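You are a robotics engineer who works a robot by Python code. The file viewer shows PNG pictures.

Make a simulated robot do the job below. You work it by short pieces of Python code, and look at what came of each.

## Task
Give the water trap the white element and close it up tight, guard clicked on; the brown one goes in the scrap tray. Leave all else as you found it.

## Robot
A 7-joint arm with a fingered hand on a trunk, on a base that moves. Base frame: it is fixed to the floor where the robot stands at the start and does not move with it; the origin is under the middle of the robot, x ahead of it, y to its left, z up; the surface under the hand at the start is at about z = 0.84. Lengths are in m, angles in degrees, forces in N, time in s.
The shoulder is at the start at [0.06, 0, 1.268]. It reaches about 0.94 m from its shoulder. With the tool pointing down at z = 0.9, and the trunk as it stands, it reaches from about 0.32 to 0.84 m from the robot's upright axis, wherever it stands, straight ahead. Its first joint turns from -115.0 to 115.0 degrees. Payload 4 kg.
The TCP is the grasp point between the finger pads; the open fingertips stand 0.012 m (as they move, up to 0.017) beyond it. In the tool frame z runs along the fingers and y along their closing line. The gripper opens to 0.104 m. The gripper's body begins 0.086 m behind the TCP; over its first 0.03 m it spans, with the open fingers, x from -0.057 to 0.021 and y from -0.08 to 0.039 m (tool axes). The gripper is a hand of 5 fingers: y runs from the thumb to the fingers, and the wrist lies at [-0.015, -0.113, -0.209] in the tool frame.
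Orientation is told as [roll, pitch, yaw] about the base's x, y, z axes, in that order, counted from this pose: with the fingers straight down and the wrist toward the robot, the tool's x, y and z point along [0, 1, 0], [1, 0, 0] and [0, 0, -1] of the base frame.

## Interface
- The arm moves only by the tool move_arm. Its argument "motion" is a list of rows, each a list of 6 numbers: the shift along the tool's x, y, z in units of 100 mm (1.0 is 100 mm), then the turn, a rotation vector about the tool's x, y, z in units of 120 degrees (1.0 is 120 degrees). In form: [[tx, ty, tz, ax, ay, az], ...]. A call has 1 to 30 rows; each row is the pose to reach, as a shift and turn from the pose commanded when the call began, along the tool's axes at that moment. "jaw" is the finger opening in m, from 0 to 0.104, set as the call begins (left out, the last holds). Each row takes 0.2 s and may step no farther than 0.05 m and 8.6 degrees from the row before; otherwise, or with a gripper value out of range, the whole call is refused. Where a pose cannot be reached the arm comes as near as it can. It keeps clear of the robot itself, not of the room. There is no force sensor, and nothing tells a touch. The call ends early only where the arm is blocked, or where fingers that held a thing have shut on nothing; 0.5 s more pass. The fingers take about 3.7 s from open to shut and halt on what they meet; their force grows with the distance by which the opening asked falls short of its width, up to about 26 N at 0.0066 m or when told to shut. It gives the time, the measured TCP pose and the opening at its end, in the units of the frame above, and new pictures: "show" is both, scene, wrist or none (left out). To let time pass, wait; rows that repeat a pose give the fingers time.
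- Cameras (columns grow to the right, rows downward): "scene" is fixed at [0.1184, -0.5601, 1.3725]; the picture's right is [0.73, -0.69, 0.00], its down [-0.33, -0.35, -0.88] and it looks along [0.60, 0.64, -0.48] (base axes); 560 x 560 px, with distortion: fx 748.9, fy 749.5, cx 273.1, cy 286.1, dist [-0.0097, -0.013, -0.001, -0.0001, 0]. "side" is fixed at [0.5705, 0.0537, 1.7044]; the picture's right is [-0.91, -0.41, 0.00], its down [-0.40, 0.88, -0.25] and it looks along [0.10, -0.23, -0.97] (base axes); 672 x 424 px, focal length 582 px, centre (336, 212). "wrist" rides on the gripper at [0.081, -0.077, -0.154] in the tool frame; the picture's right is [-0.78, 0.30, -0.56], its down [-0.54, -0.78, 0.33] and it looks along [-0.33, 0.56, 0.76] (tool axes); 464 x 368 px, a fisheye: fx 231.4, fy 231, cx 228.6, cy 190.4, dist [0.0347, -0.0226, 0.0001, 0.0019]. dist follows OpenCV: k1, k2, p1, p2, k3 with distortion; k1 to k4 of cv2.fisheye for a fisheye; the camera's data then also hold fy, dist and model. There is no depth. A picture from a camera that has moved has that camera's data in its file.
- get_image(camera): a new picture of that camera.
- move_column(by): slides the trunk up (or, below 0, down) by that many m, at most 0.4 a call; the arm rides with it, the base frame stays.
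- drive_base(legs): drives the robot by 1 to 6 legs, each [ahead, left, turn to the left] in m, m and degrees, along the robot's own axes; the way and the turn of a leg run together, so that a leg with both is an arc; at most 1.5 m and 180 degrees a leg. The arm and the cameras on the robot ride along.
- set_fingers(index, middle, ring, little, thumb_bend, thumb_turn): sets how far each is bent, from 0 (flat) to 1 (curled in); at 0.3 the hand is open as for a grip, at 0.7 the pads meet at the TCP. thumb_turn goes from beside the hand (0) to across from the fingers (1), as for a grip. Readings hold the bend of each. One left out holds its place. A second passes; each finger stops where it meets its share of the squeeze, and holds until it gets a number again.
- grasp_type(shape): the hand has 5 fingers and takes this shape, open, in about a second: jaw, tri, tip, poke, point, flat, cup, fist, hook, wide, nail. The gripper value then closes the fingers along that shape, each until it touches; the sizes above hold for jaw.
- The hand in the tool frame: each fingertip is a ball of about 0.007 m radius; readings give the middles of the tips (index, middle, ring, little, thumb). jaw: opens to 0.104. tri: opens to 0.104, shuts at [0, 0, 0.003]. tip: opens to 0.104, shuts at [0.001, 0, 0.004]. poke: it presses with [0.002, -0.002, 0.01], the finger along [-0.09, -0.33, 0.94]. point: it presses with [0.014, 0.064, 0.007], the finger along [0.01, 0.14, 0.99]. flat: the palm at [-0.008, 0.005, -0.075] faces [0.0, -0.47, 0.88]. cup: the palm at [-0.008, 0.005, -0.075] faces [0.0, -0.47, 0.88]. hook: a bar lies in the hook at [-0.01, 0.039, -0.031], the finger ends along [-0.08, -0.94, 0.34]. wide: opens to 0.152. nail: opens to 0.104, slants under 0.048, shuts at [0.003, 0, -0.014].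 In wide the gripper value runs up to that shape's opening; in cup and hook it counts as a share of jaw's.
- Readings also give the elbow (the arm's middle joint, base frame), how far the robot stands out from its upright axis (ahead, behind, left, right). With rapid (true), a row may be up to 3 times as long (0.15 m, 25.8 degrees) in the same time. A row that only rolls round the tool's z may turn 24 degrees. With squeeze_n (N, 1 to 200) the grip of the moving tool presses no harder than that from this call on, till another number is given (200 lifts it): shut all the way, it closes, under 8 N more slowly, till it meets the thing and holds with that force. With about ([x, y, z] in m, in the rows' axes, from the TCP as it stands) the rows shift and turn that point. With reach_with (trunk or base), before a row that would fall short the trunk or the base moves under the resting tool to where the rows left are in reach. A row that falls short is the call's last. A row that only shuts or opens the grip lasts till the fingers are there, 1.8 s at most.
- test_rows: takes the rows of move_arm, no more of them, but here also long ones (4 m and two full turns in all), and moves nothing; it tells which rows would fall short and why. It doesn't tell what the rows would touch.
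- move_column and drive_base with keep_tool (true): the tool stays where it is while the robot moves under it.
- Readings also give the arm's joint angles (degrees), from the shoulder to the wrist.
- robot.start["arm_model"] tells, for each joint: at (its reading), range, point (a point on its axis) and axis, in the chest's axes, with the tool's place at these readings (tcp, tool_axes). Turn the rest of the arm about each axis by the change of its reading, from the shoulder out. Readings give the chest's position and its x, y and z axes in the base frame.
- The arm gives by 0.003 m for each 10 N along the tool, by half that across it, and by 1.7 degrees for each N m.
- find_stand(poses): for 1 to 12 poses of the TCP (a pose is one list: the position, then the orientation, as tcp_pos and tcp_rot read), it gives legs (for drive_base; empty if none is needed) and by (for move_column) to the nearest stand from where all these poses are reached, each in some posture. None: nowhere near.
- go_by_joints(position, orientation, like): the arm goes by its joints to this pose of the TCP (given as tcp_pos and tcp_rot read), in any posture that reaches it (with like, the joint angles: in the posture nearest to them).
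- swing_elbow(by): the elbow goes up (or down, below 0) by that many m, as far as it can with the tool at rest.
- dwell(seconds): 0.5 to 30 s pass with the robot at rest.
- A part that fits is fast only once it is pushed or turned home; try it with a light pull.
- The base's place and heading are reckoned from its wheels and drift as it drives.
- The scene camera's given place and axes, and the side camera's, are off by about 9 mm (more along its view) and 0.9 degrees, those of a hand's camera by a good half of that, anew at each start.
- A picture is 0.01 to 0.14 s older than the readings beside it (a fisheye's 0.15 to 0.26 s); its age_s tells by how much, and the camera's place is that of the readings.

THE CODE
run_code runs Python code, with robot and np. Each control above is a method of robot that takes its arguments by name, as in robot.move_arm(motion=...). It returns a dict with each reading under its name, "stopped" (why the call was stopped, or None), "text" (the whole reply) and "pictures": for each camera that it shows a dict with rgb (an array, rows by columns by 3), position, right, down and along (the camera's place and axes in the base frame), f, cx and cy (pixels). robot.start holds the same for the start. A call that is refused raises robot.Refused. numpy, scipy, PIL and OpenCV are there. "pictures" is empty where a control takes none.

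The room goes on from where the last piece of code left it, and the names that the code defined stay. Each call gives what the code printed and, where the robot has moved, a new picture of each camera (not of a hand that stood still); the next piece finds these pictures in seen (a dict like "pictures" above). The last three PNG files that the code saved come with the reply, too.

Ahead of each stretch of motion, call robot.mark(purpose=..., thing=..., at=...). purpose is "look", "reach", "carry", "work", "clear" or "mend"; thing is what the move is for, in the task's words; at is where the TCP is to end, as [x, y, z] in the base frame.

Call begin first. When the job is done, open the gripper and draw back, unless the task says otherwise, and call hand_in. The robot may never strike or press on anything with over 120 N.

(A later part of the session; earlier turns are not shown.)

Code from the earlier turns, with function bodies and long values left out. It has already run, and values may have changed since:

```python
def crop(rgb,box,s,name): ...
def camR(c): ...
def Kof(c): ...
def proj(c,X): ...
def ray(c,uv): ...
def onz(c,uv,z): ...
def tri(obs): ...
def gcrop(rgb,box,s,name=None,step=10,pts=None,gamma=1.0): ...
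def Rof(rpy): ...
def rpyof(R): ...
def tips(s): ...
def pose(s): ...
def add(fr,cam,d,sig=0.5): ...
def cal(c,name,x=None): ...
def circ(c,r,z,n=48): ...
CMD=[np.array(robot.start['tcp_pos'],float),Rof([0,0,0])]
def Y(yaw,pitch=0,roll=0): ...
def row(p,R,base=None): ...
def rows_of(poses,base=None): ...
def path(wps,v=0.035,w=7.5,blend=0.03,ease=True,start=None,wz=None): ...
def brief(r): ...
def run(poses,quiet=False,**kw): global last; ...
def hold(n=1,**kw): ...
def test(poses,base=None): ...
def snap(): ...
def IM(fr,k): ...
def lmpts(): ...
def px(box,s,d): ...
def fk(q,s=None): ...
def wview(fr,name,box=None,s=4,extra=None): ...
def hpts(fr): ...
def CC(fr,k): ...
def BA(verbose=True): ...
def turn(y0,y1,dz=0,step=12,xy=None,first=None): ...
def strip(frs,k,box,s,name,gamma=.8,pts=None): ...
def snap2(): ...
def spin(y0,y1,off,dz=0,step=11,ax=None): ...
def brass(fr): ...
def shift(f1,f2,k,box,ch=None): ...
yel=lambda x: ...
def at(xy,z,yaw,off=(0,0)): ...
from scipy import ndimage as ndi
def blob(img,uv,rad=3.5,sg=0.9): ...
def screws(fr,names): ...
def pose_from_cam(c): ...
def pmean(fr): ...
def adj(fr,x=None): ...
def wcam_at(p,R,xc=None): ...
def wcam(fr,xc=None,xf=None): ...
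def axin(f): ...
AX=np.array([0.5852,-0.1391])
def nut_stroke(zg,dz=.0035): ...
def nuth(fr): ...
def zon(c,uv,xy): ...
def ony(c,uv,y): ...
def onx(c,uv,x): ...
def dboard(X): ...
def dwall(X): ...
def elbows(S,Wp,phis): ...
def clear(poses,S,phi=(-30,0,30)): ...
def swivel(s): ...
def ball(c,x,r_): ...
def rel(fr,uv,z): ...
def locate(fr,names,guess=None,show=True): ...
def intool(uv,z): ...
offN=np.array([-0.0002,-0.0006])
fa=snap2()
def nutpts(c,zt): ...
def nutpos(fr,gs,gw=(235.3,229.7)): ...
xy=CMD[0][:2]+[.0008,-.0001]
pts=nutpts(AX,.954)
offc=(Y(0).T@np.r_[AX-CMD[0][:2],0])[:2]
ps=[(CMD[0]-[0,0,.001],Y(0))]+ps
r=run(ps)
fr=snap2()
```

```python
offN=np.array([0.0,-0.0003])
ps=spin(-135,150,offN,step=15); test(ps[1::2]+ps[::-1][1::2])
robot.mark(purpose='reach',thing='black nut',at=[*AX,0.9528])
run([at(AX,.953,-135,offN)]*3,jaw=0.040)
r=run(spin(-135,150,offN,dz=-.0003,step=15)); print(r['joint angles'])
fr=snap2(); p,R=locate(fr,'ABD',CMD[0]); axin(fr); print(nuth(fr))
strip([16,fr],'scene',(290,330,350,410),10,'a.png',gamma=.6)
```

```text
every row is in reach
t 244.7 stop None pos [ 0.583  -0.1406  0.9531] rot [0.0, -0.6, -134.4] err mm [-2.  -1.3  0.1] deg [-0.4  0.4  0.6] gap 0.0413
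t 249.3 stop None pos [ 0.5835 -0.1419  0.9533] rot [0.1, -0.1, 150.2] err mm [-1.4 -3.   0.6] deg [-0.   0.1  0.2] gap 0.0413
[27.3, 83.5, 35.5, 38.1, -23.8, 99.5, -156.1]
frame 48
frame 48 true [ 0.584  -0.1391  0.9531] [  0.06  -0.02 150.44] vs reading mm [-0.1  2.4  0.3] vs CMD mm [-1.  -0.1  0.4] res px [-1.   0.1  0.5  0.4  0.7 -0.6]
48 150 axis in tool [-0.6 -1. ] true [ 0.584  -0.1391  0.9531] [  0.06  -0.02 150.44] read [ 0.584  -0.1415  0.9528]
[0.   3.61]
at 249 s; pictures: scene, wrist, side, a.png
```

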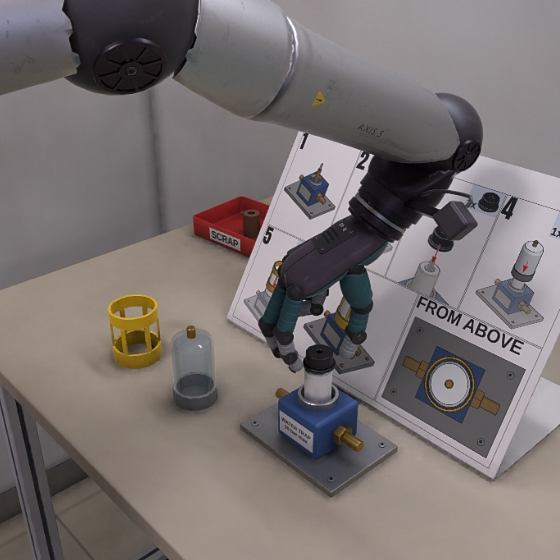

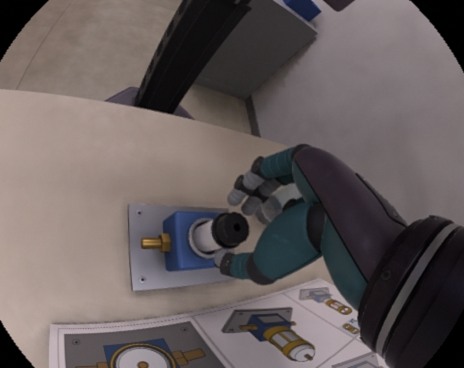

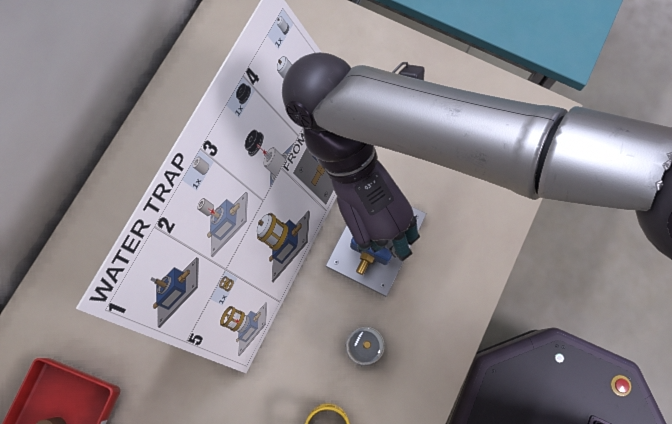

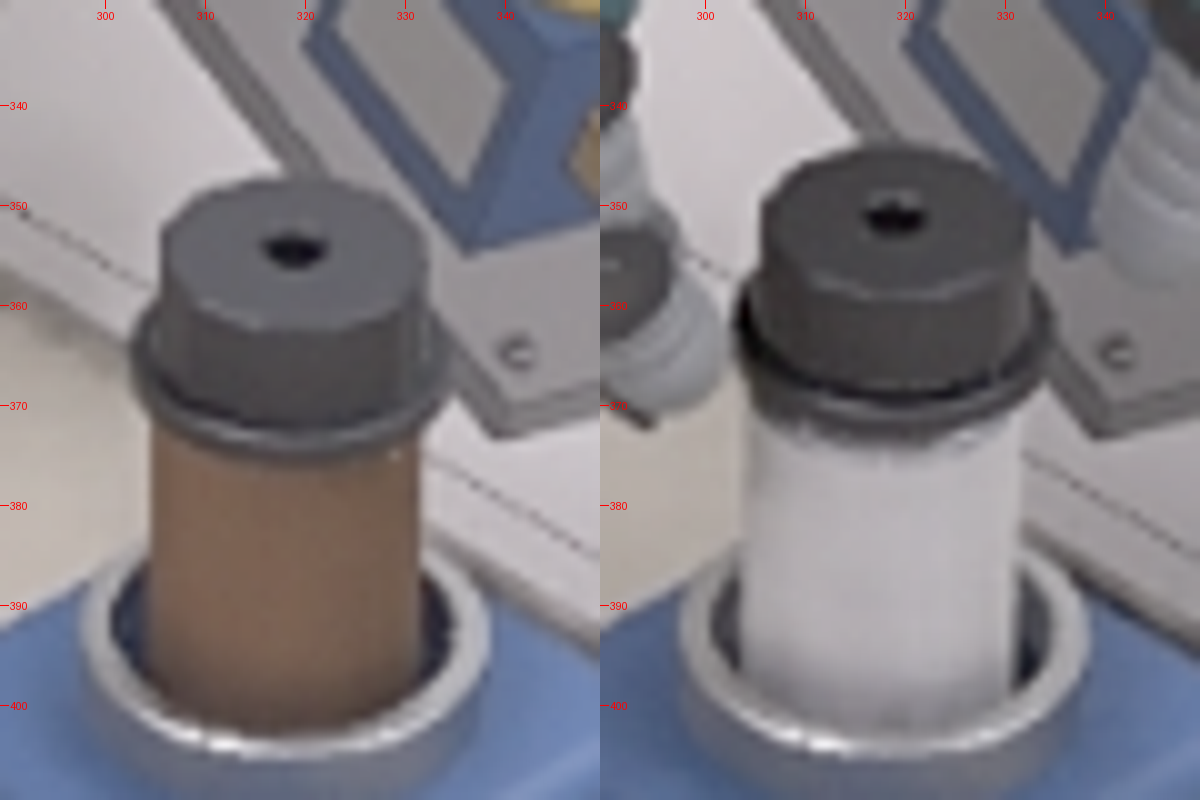

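```python
def nut_down(sq=14):
    r=hold(1,jaw=0.0,squeeze_n=sq); print(r['fingertips'])
    z=CMD[0][2]
    robot.mark(purpose='work',thing='black nut',at=[*AX,z-.001])
    r=run(spin(150,-135,offN,dz=-.001,step=10.2)); print(r['joint angles'],r['fingertips'])
    fa=snap2()
    robot.mark(purpose='reach',thing='black nut',at=[*AX,z-.0008])
    run([at(AX,z-.0008,-135,offN)]*3,jaw=0.040)
    r=run(spin(-135,150,offN,step=15))
    fr=snap2(); print('height',nuth(fr)); return fa,fr
fa,f1=nut_down()
assert nuth(f1)[1]<3.3
fb,f2=nut_down()
strip([16,f1,f2],'scene',(290,330,350,410),8,'a.png',gamma=.6)
strip([47,fa,fb],'wrist',(200,195,265,265),7.5,'b.png',gamma=.6)
```

```text
t 251.2 stop None pos [ 0.5834 -0.1414  0.9533] rot [0.1, -0.2, 150.1] err mm [-1.5 -2.5  0.6] deg [0.  0.2 0.1] gap 0.0202
[[0.0082, 0.0177, 0.0044], [-0.0087, 0.0177, 0.005], [-0.0249, -0.0072, -0.0611], [-0.0362, -0.0068, -0.0669], [0.0005, -0.019, 0.0026]]
t 257.5 stop None pos [ 0.5826 -0.1418  0.9513] rot [-0.1, -0.4, -134.6] err mm [-2.4 -2.5 -0.4] deg [-0.2  0.4  0.4] gap 0.0203
[16.6, 72.0, 23.9, 61.0, 130.4, -84.7, -27.3] [[0.0078, 0.0162, 0.0031], [-0.0085, 0.0167, 0.0044], [-0.0257, -0.0038, -0.0662], [-0.0367, -0.0059, -0.0701], [0.0013, -0.0187, 0.0036]]
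frame 49
t 259.2 stop None pos [ 0.5833 -0.1425  0.9519] rot [0.1, -0.3, -134.5] err mm [-1.7 -3.2  0. ] deg [-0.3  0.1  0.5] gap 0.0407
t 263.8 stop None pos [ 0.583  -0.1423  0.9522] rot [-0.1, -0.2, 150.2] err mm [-1.9 -3.4  0.3] deg [0.2 0.1 0.2] gap 0.0407
frame 50
height [-0.15  3.13]
t 265.7 stop None pos [ 0.5832 -0.1421  0.9521] rot [-0.1, -0.3, 150.2] err mm [-1.7 -3.2  0.2] deg [0.2 0.2 0.2] gap 0.0218
[[0.0079, 0.0161, 0.0038], [-0.0086, 0.018, 0.0051], [-0.0249, -0.007, -0.0632], [-0.0359, -0.0084, -0.0678], [-0.0001, -0.0182, 0.0036]]
t 272.1 stop None pos [ 0.5833 -0.1415  0.9508] rot [-0.1, -0.5, -134.5] err mm [-1.7 -2.2 -0.1] deg [-0.3  0.4  0.5] gap 0.0214
[14.6, 71.2, 19.7, 61.2, 133.9, -83.0, -28.6] [[0.0095, 0.0163, 0.0043], [-0.0086, 0.018, 0.0051], [-0.025, -0.0036, -0.0656], [-0.0372, -0.0064, -0.0693], [-0.0004, -0.0187, 0.0029]]
frame 51
t 273.6 stop None pos [ 0.5835 -0.1419  0.9511] rot [0.1, -0.3, -134.5] err mm [-1.5 -2.6  0. ] deg [-0.3  0.1  0.5] gap 0.04
t 278.2 stop None pos [ 0.5837 -0.142   0.9511] rot [0.1, -0.1, 150.4] err mm [-1.2 -3.   0. ] deg [-0.   0.1  0.4] gap 0.0401
frame 52
height [-0.1   1.99]
at 278 s; pictures: scene, wrist, side, a.png, b.png
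```

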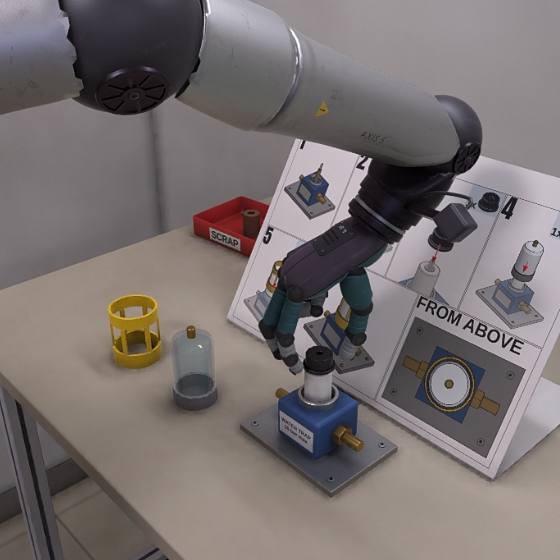

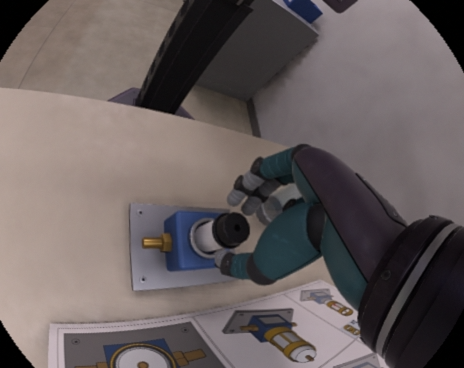

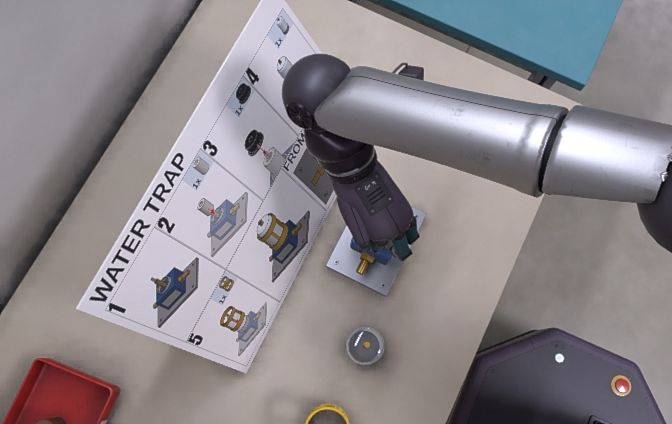

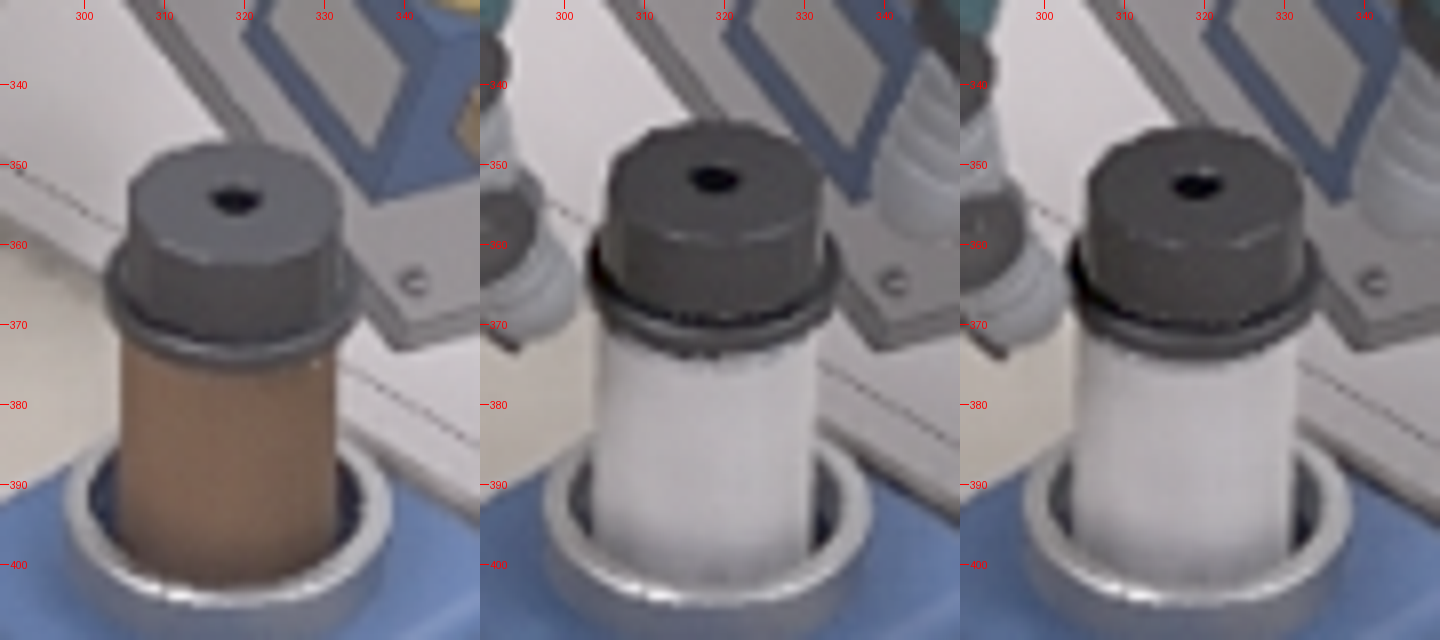

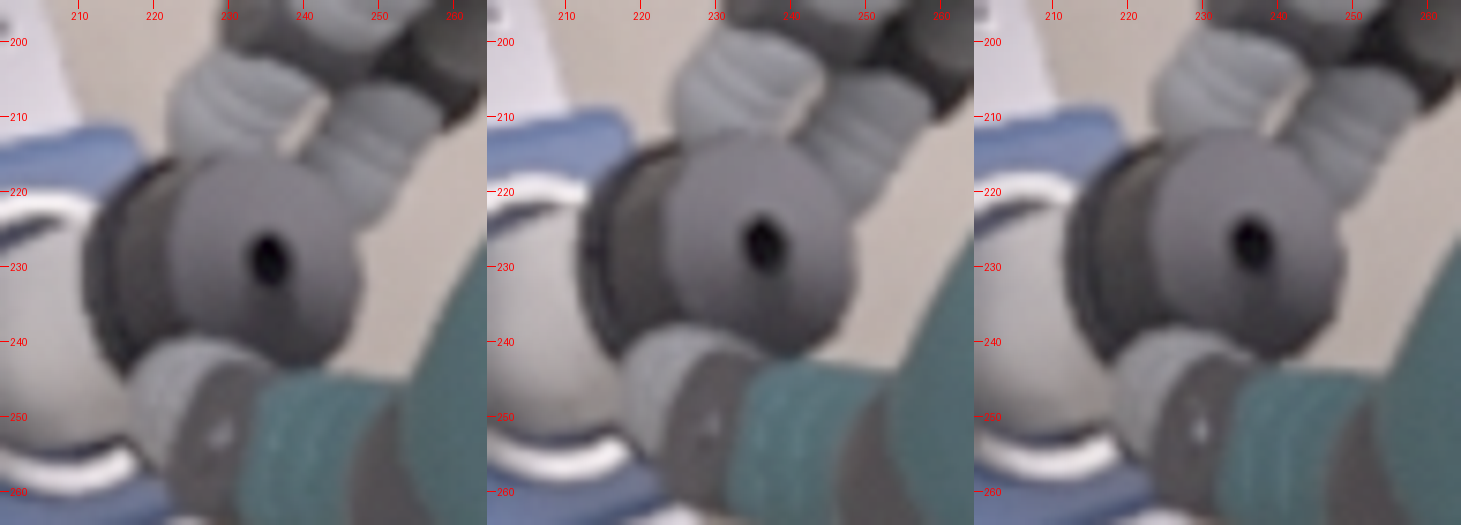

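```python
fa,f1=nut_down()
assert 0.8<nuth(f1)[1]<1.8
fb,f2=nut_down()
strip([16,f1,f2],'scene',(290,330,350,410),8,'a.png',gamma=.6)
strip([51,fa,fb],'wrist',(200,195,265,265),7.5,'b.png',gamma=.6)
```

```text
t 279.9 stop None pos [ 0.5833 -0.1419  0.9508] rot [0.2, -0.1, 150.4] err mm [-1.6 -3.  -0.3] deg [-0.1  0.2  0.4] gap 0.0228
[[0.0092, 0.0171, 0.0039], [-0.0088, 0.0182, 0.0042], [-0.0247, -0.0071, -0.0608], [-0.0362, -0.0076, -0.0668], [-0.0002, -0.0189, 0.0031]]
t 286.3 stop None pos [ 0.5838 -0.1417  0.9499] rot [0.3, -0.2, -134.5] err mm [-1.2 -2.4 -0.2] deg [-0.4 -0.1  0.5] gap 0.021
[12.0, 70.4, 14.5, 61.4, 138.5, -80.8, -30.3] [[0.0088, 0.0157, 0.0039], [-0.0088, 0.0182, 0.0042], [-0.0242, -0.0034, -0.066], [-0.037, -0.0056, -0.0714], [-0.0002, -0.0189, 0.0031]]
frame 53
t 288.0 stop None pos [ 0.5838 -0.1418  0.95  ] rot [0.2, -0.1, -134.5] err mm [-1.2 -2.5 -0.3] deg [-0.2 -0.1  0.5] gap 0.0407
t 292.6 stop None pos [ 0.584  -0.1421  0.9495] rot [0.3, 0.1, 150.4] err mm [-0.9 -3.2 -0.8] deg [-0.3  0.1  0.4] gap 0.0407
frame 54
height [-0.05  1.2 ]
t 294.7 stop None pos [ 0.5837 -0.1417  0.9498] rot [0.3, -0.1, 150.4] err mm [-1.2 -2.8 -0.5] deg [-0.2  0.2  0.4] gap 0.021
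[[0.0091, 0.017, 0.0041], [-0.0099, 0.0184, 0.0042], [-0.0246, -0.0066, -0.0637], [-0.0362, -0.0072, -0.0684], [-0.0001, -0.0193, 0.0038]]
t 301.1 stop None pos [ 0.5843 -0.1412  0.9491] rot [-0.3, -0.4, -134.6] err mm [-0.7 -1.9 -0.2] deg [-0.1  0.5  0.4] gap 0.0198
[9.0, 70.2, 8.5, 60.8, 144.1, -79.5, -32.9] [[0.009, 0.0161, 0.0037], [-0.0089, 0.0177, 0.0044], [-0.0251, -0.0043, -0.0655], [-0.037, -0.0058, -0.0707], [-0.0001, -0.0193, 0.0038]]
frame 55
t 302.6 stop None pos [ 0.5844 -0.1407  0.9491] rot [-0.2, -0.1, -134.6] err mm [-0.6 -1.4 -0.4] deg [0.1 0.2 0.4] gap 0.0396
t 307.2 stop None pos [ 0.5845 -0.1416  0.9492] rot [0.2, -0.2, 150.2] err mm [-0.4 -2.7 -0.3] deg [-0.1  0.3  0.2] gap 0.0396
frame 56
height [0.65 0.72]
at 307 s; pictures: scene, wrist, side, a.png, b.png
```

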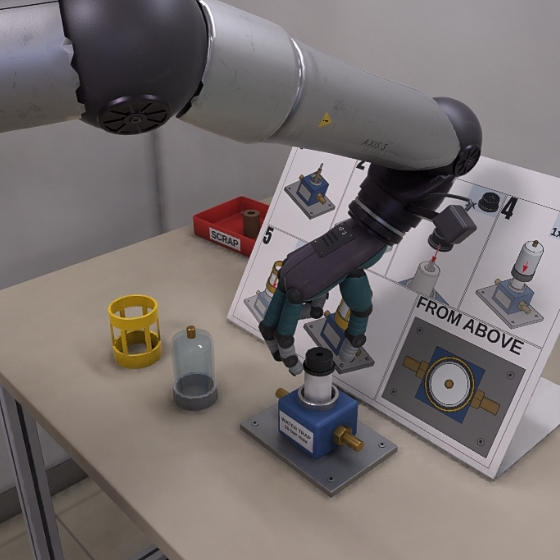

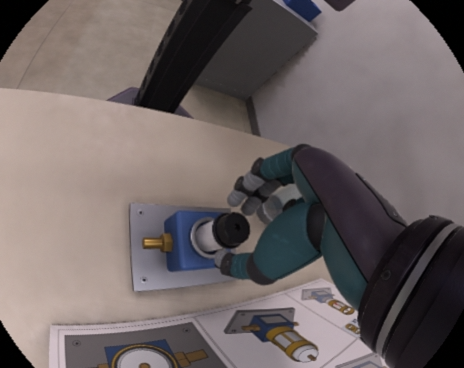

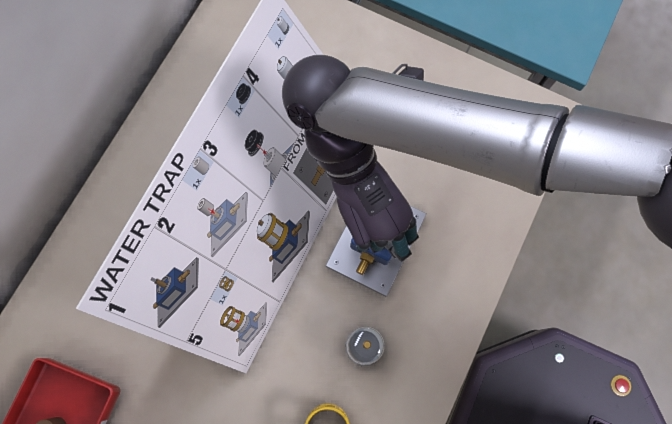

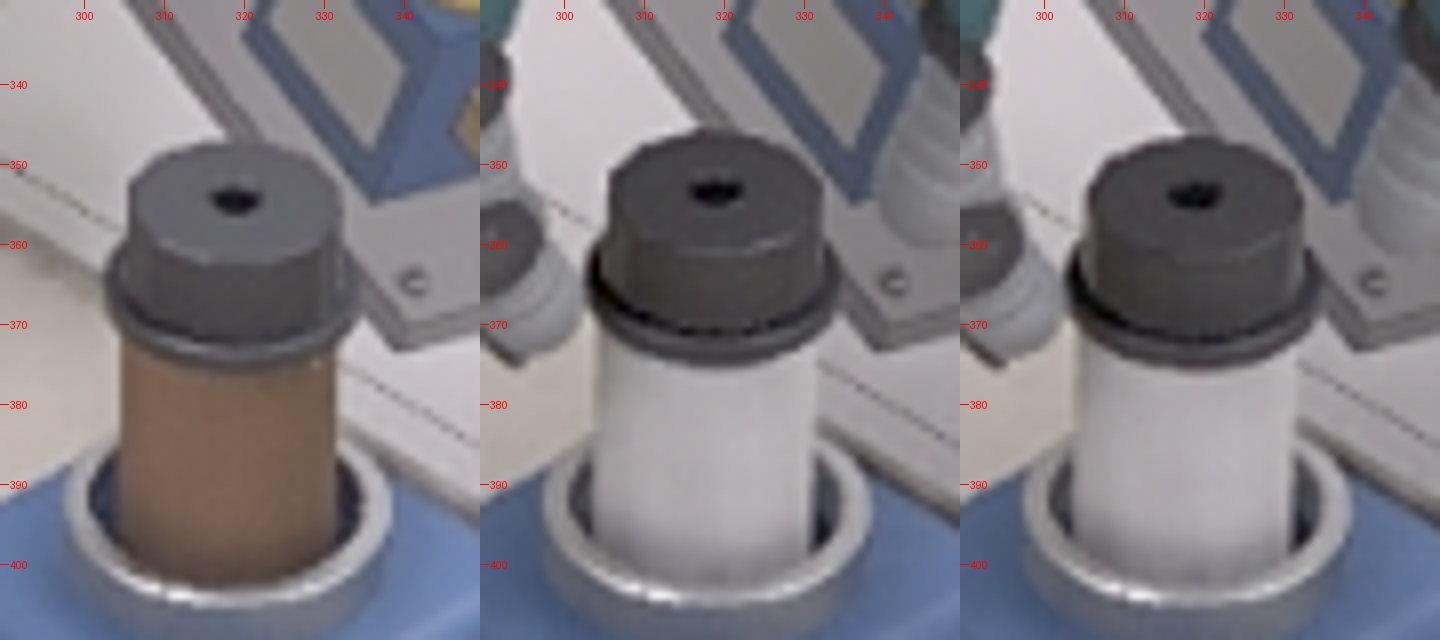

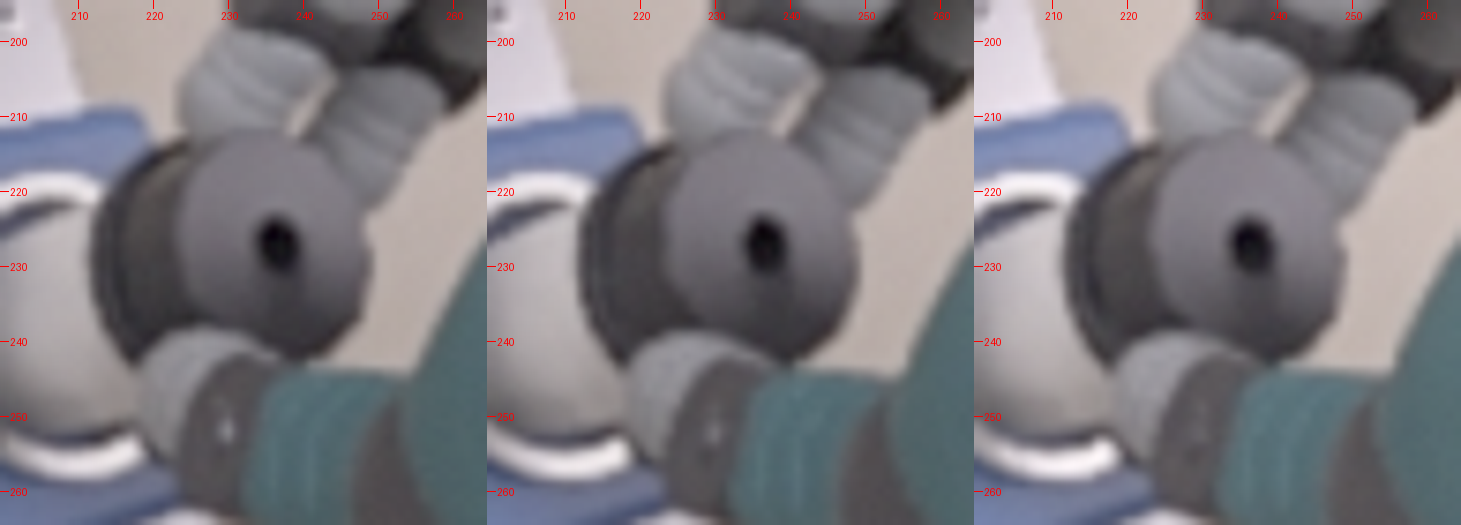

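```python
r=hold(1,jaw=0.0,squeeze_n=22); print(r['fingertips'])
fa=snap2()
robot.mark(purpose='work',thing='black nut',at=[*AX,0.949])
r=run(spin(150,-15,offN,dz=-.0005,step=9)); print(r['joint angles'],r['fingertips'])
fr=snap2(); print(nuth(fr))
strip([fa,fr],'wrist',(200,190,270,270),9,'a.png',gamma=.6)
strip([16,fr],'scene',(290,330,350,410),10,'b.png',gamma=.6)
```

```text
t 308.9 stop None pos [ 0.5842 -0.1413  0.9494] rot [0.3, -0.4, 150.0] err mm [-0.7 -2.4 -0.1] deg [-0.1  0.5  0. ] gap 0.0189
[[0.0094, 0.0164, 0.0043], [-0.0097, 0.0184, 0.0037], [-0.0247, -0.0081, -0.0622], [-0.0359, -0.0072, -0.0669], [0.0002, -0.0193, 0.0025]]
frame 57
t 313.5 stop None pos [ 0.5848 -0.1409  0.9487] rot [-0.4, 0.0, -14.5] err mm [-0.7 -1.7 -0.3] deg [-0.4  0.1  0.5] gap 0.0194
[28.0, 54.5, 14.2, 102.0, 27.0, -14.4, -37.2] [[0.0086, 0.0145, 0.0042], [-0.007, 0.0182, 0.0044], [-0.0251, -0.0041, -0.0655], [-0.0376, -0.0063, -0.0692], [0.0002, -0.0193, 0.0025]]
frame 58
[-0.1   0.06]
at 314 s; pictures: scene, wrist, side, a.png, b.png
```

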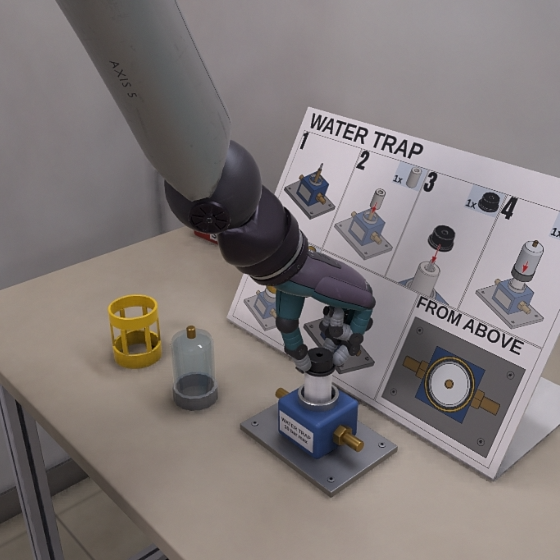

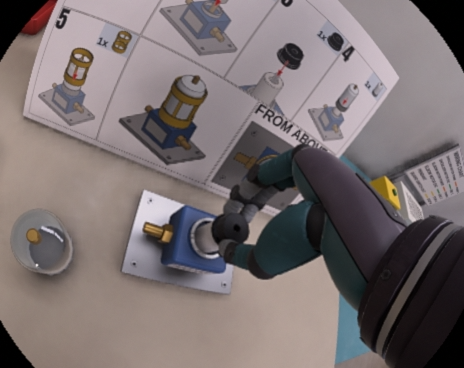

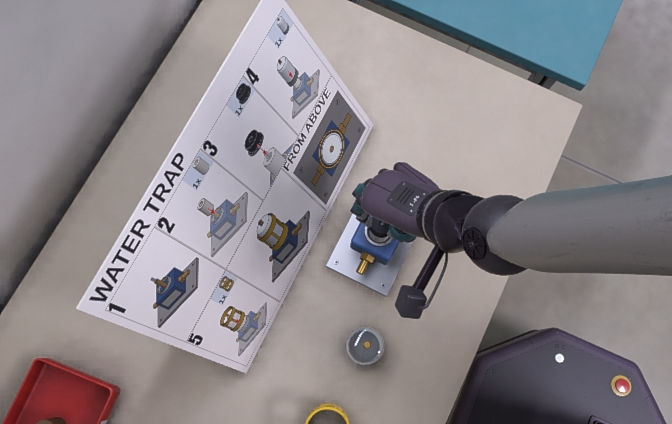

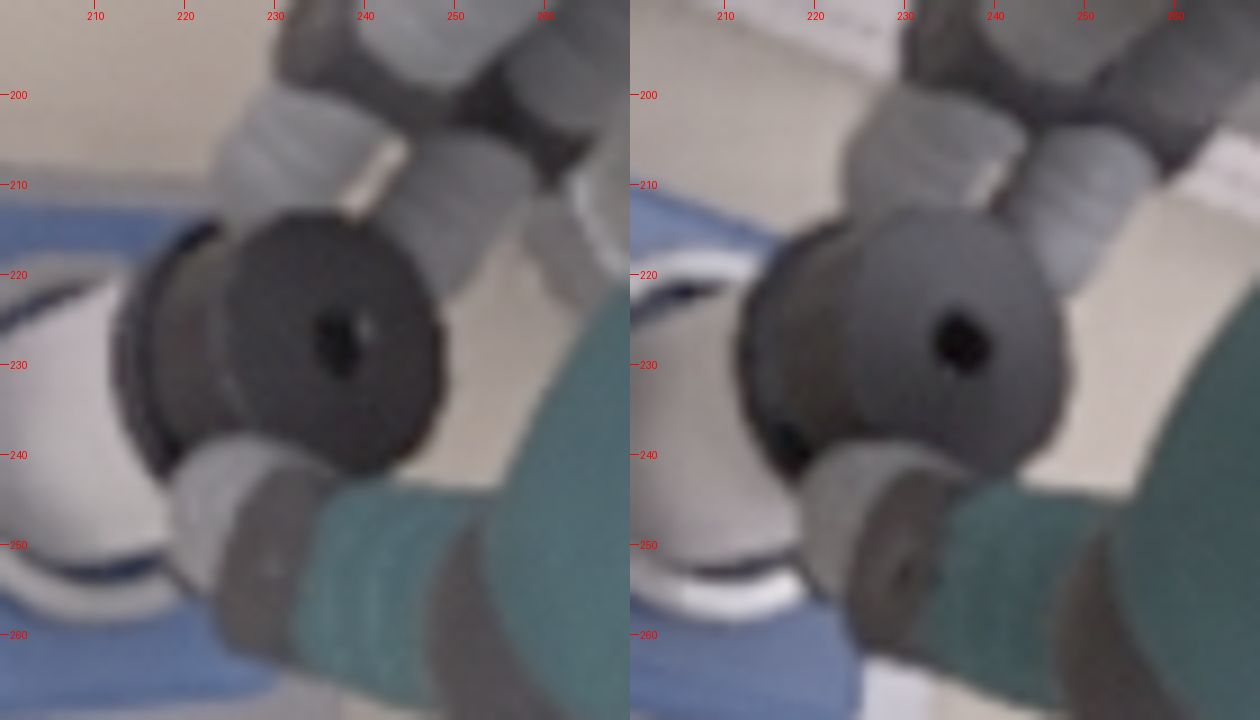

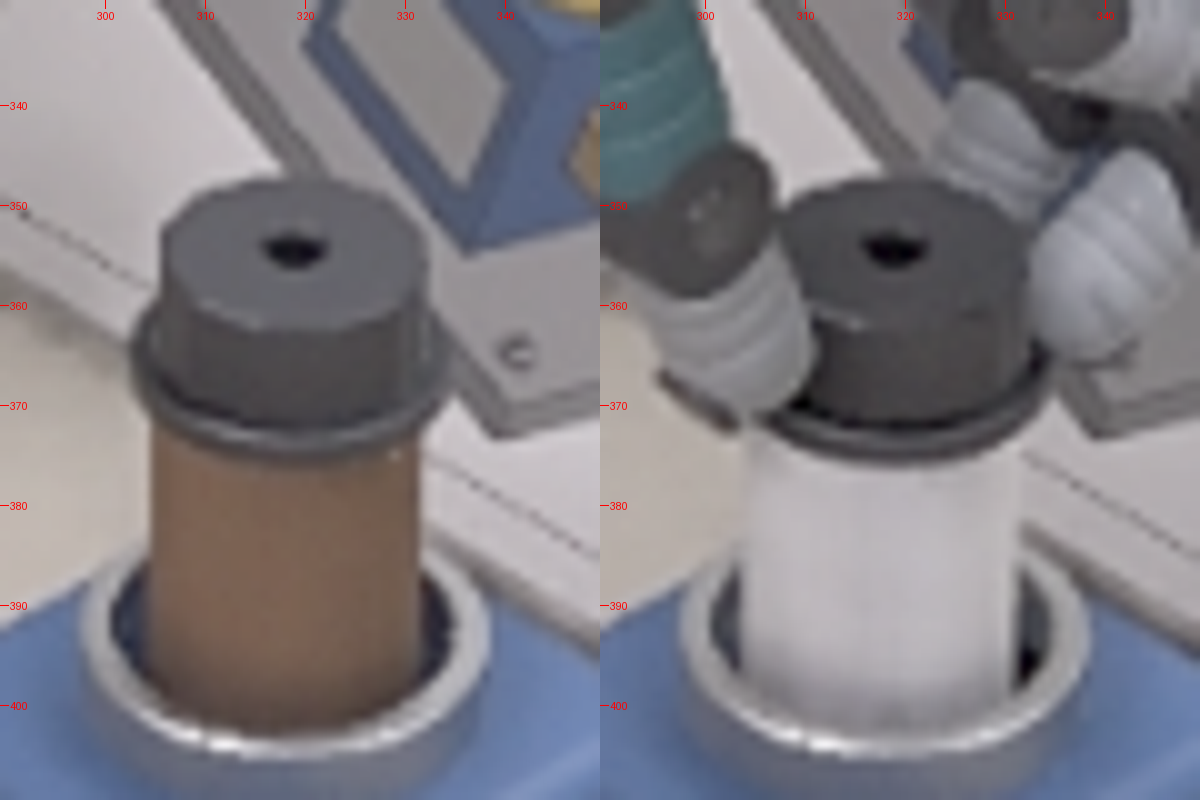

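```python
r=run(spin(-15,-40,offN,step=5)); print(r['fingertips'])
fr=snap2(); print(nuth(fr))
strip([58,fr],'wrist',(200,190,270,270),9,'a.png',gamma=.6)
strip([58,fr],'scene',(290,330,350,410),10,'b.png',gamma=.5)
```

```text
t 316.0 stop None pos [ 0.5838 -0.1409  0.9481] rot [-0.1, -0.2, -39.5] err mm [-1.6 -1.6 -0.9] deg [-0.2 -0.1  0.5] gap 0.0188
[[0.0093, 0.0151, 0.0029], [-0.0107, 0.0179, 0.0046], [-0.0251, -0.0041, -0.0655], [-0.0376, -0.0063, -0.0692], [-0.0006, -0.0185, 0.0031]]
frame 59
[-0.35  0.12]
at 316 s; pictures: scene, wrist, side, a.png, b.png
```

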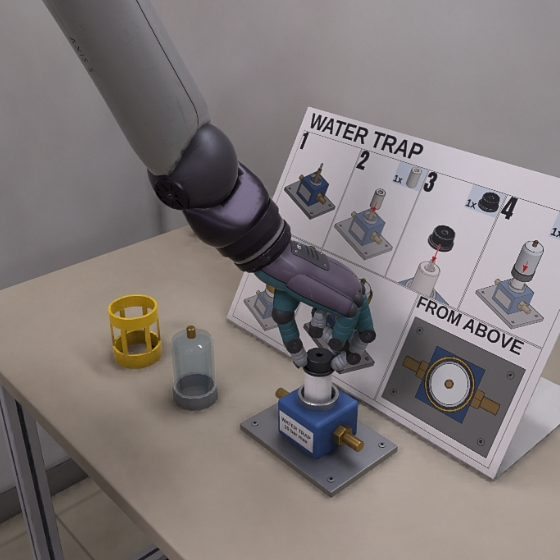

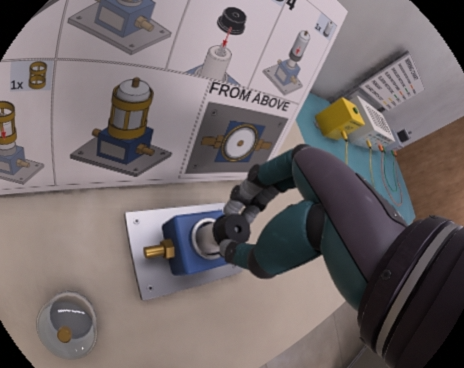

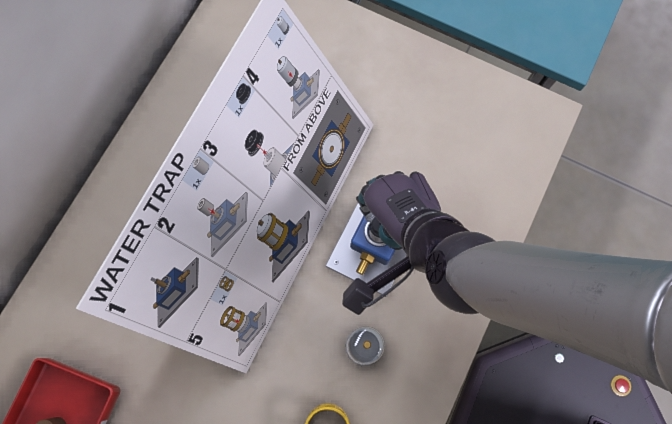

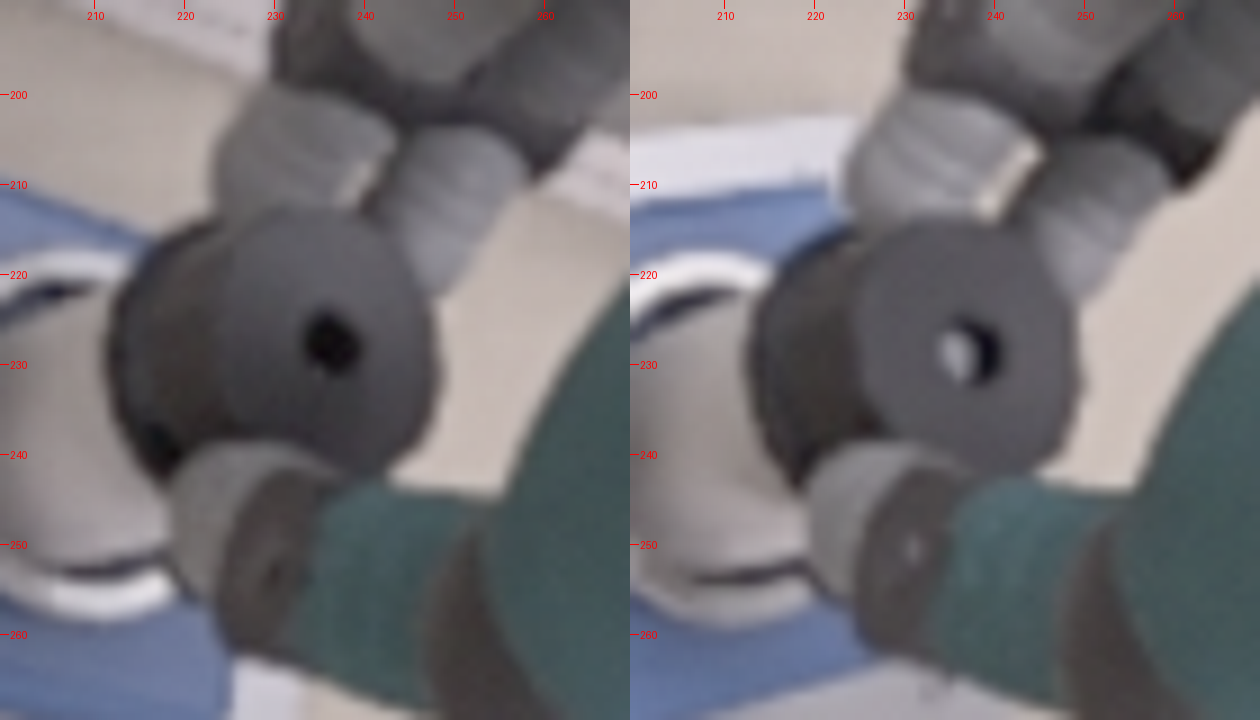

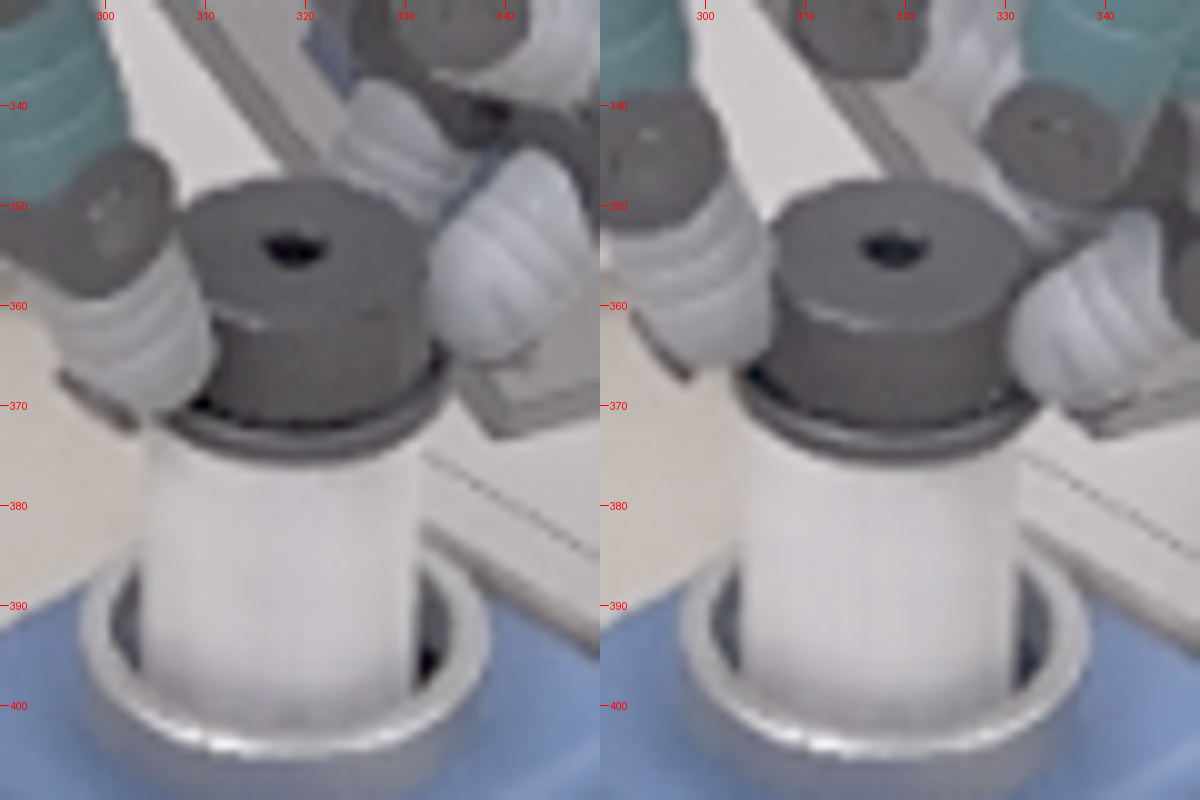

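```python
def edge_r(fr,k,ctr,z,r0,angs,span=.0025,sign=1):
    g=IM(fr,k).astype(float).mean(2); c=CC(fr,k); rs=np.linspace(r0-span,r0+span,51); out=[];con=[]
    for a in np.radians(angs):
        uv=proj(c,np.c_[ctr[0]+rs*np.cos(a),ctr[1]+rs*np.sin(a),np.full(51,z)])
        v=ndi.map_coordinates(g,[uv[:,1],uv[:,0]],order=3); d=np.clip(sign*np.diff(v),0,None)**2; rm=(rs[1:]+rs[:-1])/2
        out.append((d*rm).sum()/(d.sum()+1e-9)); con.append(sign*(v[-1]-v[0]))
    return np.array(out),np.array(con)
def phase(r_,angs,n):
    a=np.radians(angs); t=(a-a.mean()); A=np.c_[np.cos(n*a),np.sin(n*a),np.ones_like(a),t,t**2]
    co,*_=np.linalg.lstsq(A,r_,rcond=None); return round(np.degrees(np.arctan2(co[1],co[0]))/n%(360/n),1),round(np.hypot(co[0],co[1])*1e3,3),round(np.std(r_-A@co)*1e3,3)
angs=np.arange(-30,125,2.)
for f,h,tot in [(16,0,None),(48,3.7,135),(50,3.0,420),(52,2.1,705),(54,1.3,990),(56,.55,1275)]:
    r_,con=edge_r(f,'scene',AX+[-.0002,.0002],.9503+h/1e3,.0135,angs)
    print(f,tot,[(n,phase(r_,angs,n)) for n in (10,12,14,16)])
for f,aa in [(58,np.arange(20,100,2.)),(59,np.arange(15,105,2.))]:
    r_,con=edge_r(f,'scene',AX+[-.0002,.0002],.9503,.0135,aa); print(f,[(n,phase(r_,aa,n)) for n in (12,14,16)])
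```

```text
16 None [(10, (np.float64(29.7), np.float64(0.099), np.float64(0.366))), (12, (np.float64(28.8), np.float64(0.292), np.float64(0.311))), (14, (np.float64(5.1), np.float64(0.113), np.float64(0.364))), (16, (np.float64(6.4), np.float64(0.083), np.float64(0.368)))]
48 135 [(10, (np.float64(14.2), np.float64(0.116), np.float64(0.312))), (12, (np.float64(4.7), np.float64(0.097), np.float64(0.315))), (14, (np.float64(12.4), np.float64(0.137), np.float64(0.308))), (16, (np.float64(9.6), np.float64(0.101), np.float64(0.314)))]
50 420 [(10, (np.float64(6.7), np.float64(0.075), np.float64(0.315))), (12, (np.float64(23.0), np.float64(0.149), np.float64(0.302))), (14, (np.float64(3.4), np.float64(0.071), np.float64(0.316))), (16, (np.float64(11.3), np.float64(0.079), np.float64(0.314)))]
52 705 [(10, (np.float64(0.2), np.float64(0.13), np.float64(0.307))), (12, (np.float64(4.5), np.float64(0.312), np.float64(0.233))), (14, (np.float64(13.8), np.float64(0.072), np.float64(0.316))), (16, (np.float64(1.4), np.float64(0.015), np.float64(0.32)))]
54 990 [(10, (np.float64(8.1), np.float64(0.12), np.float64(0.277))), (12, (np.float64(27.1), np.float64(0.154), np.float64(0.269))), (14, (np.float64(1.7), np.float64(0.028), np.float64(0.289))), (16, (np.float64(4.9), np.float64(0.075), np.float64(0.285)))]
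56 1275 [(10, (np.float64(30.4), np.float64(0.066), np.float64(0.213))), (12, (np.float64(5.8), np.float64(0.191), np.float64(0.171))), (14, (np.float64(8.0), np.float64(0.045), np.float64(0.215))), (16, (np.float64(8.0), np.float64(0.1), np.float64(0.206)))]
58 [(12, (np.float64(27.0), np.float64(0.355), np.float64(0.21))), (14, (np.float64(5.8), np.float64(0.327), np.float64(0.219))), (16, (np.float64(13.2), np.float64(0.138), np.float64(0.303)))]
59 [(12, (np.float64(0.7), np.float64(0.35), np.float64(0.301))), (14, (np.float64(8.0), np.float64(0.231), np.float64(0.356))), (16, (np.float64(3.4), np.float64(0.059), np.float64(0.386)))]
at 316 s; pictures: none, as the robot has not moved
```

```python
r=run(spin(-40,-55,offN,step=5)); print(r['fingertips'])
fr=snap2(); print(nuth(fr))
aa=np.arange(20,110,2.); r_,con=edge_r(fr,'scene',AX+[-.0002,.0002],.9503,.0135,aa); print(phase(r_,aa,12),con.round())
strip([58,59,fr],'wrist',(200,190,270,270),7,'a.png',gamma=.6)
strip([16,58,59,fr],'scene',(298,338,340,385),9,'b.png',gamma=.5)
```

```text
t 317.5 stop None pos [ 0.5838 -0.1412  0.9482] rot [-0.1, -0.2, -54.4] err mm [-1.6 -1.9 -0.8] deg [-0.2 -0.   0.6] gap 0.019
[[0.0093, 0.0151, 0.0029], [-0.0101, 0.0179, 0.0054], [-0.0251, -0.0041, -0.0655], [-0.0376, -0.0063, -0.0692], [-0.0012, -0.0178, 0.003]]
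frame 60
[-0.55  0.12]
(np.float64(15.3), np.float64(0.872), np.float64(2.64)) [ -0.   2.   1.  -5.  -9.  -7.  -4.  -4.  -4.  -5.  -7.  -7.  -3.  -0.  -3.  -2.  17.  64. 119. 144. 140. 135. 135. 134. 132. 132. 133. 131. 129. 130. 131.
 131. 129. 127. 127. 131. 130. 116.  86.  56.  40.  38.  41.  44.  46.]
at 317 s; pictures: scene, wrist, side, a.png, b.png
```

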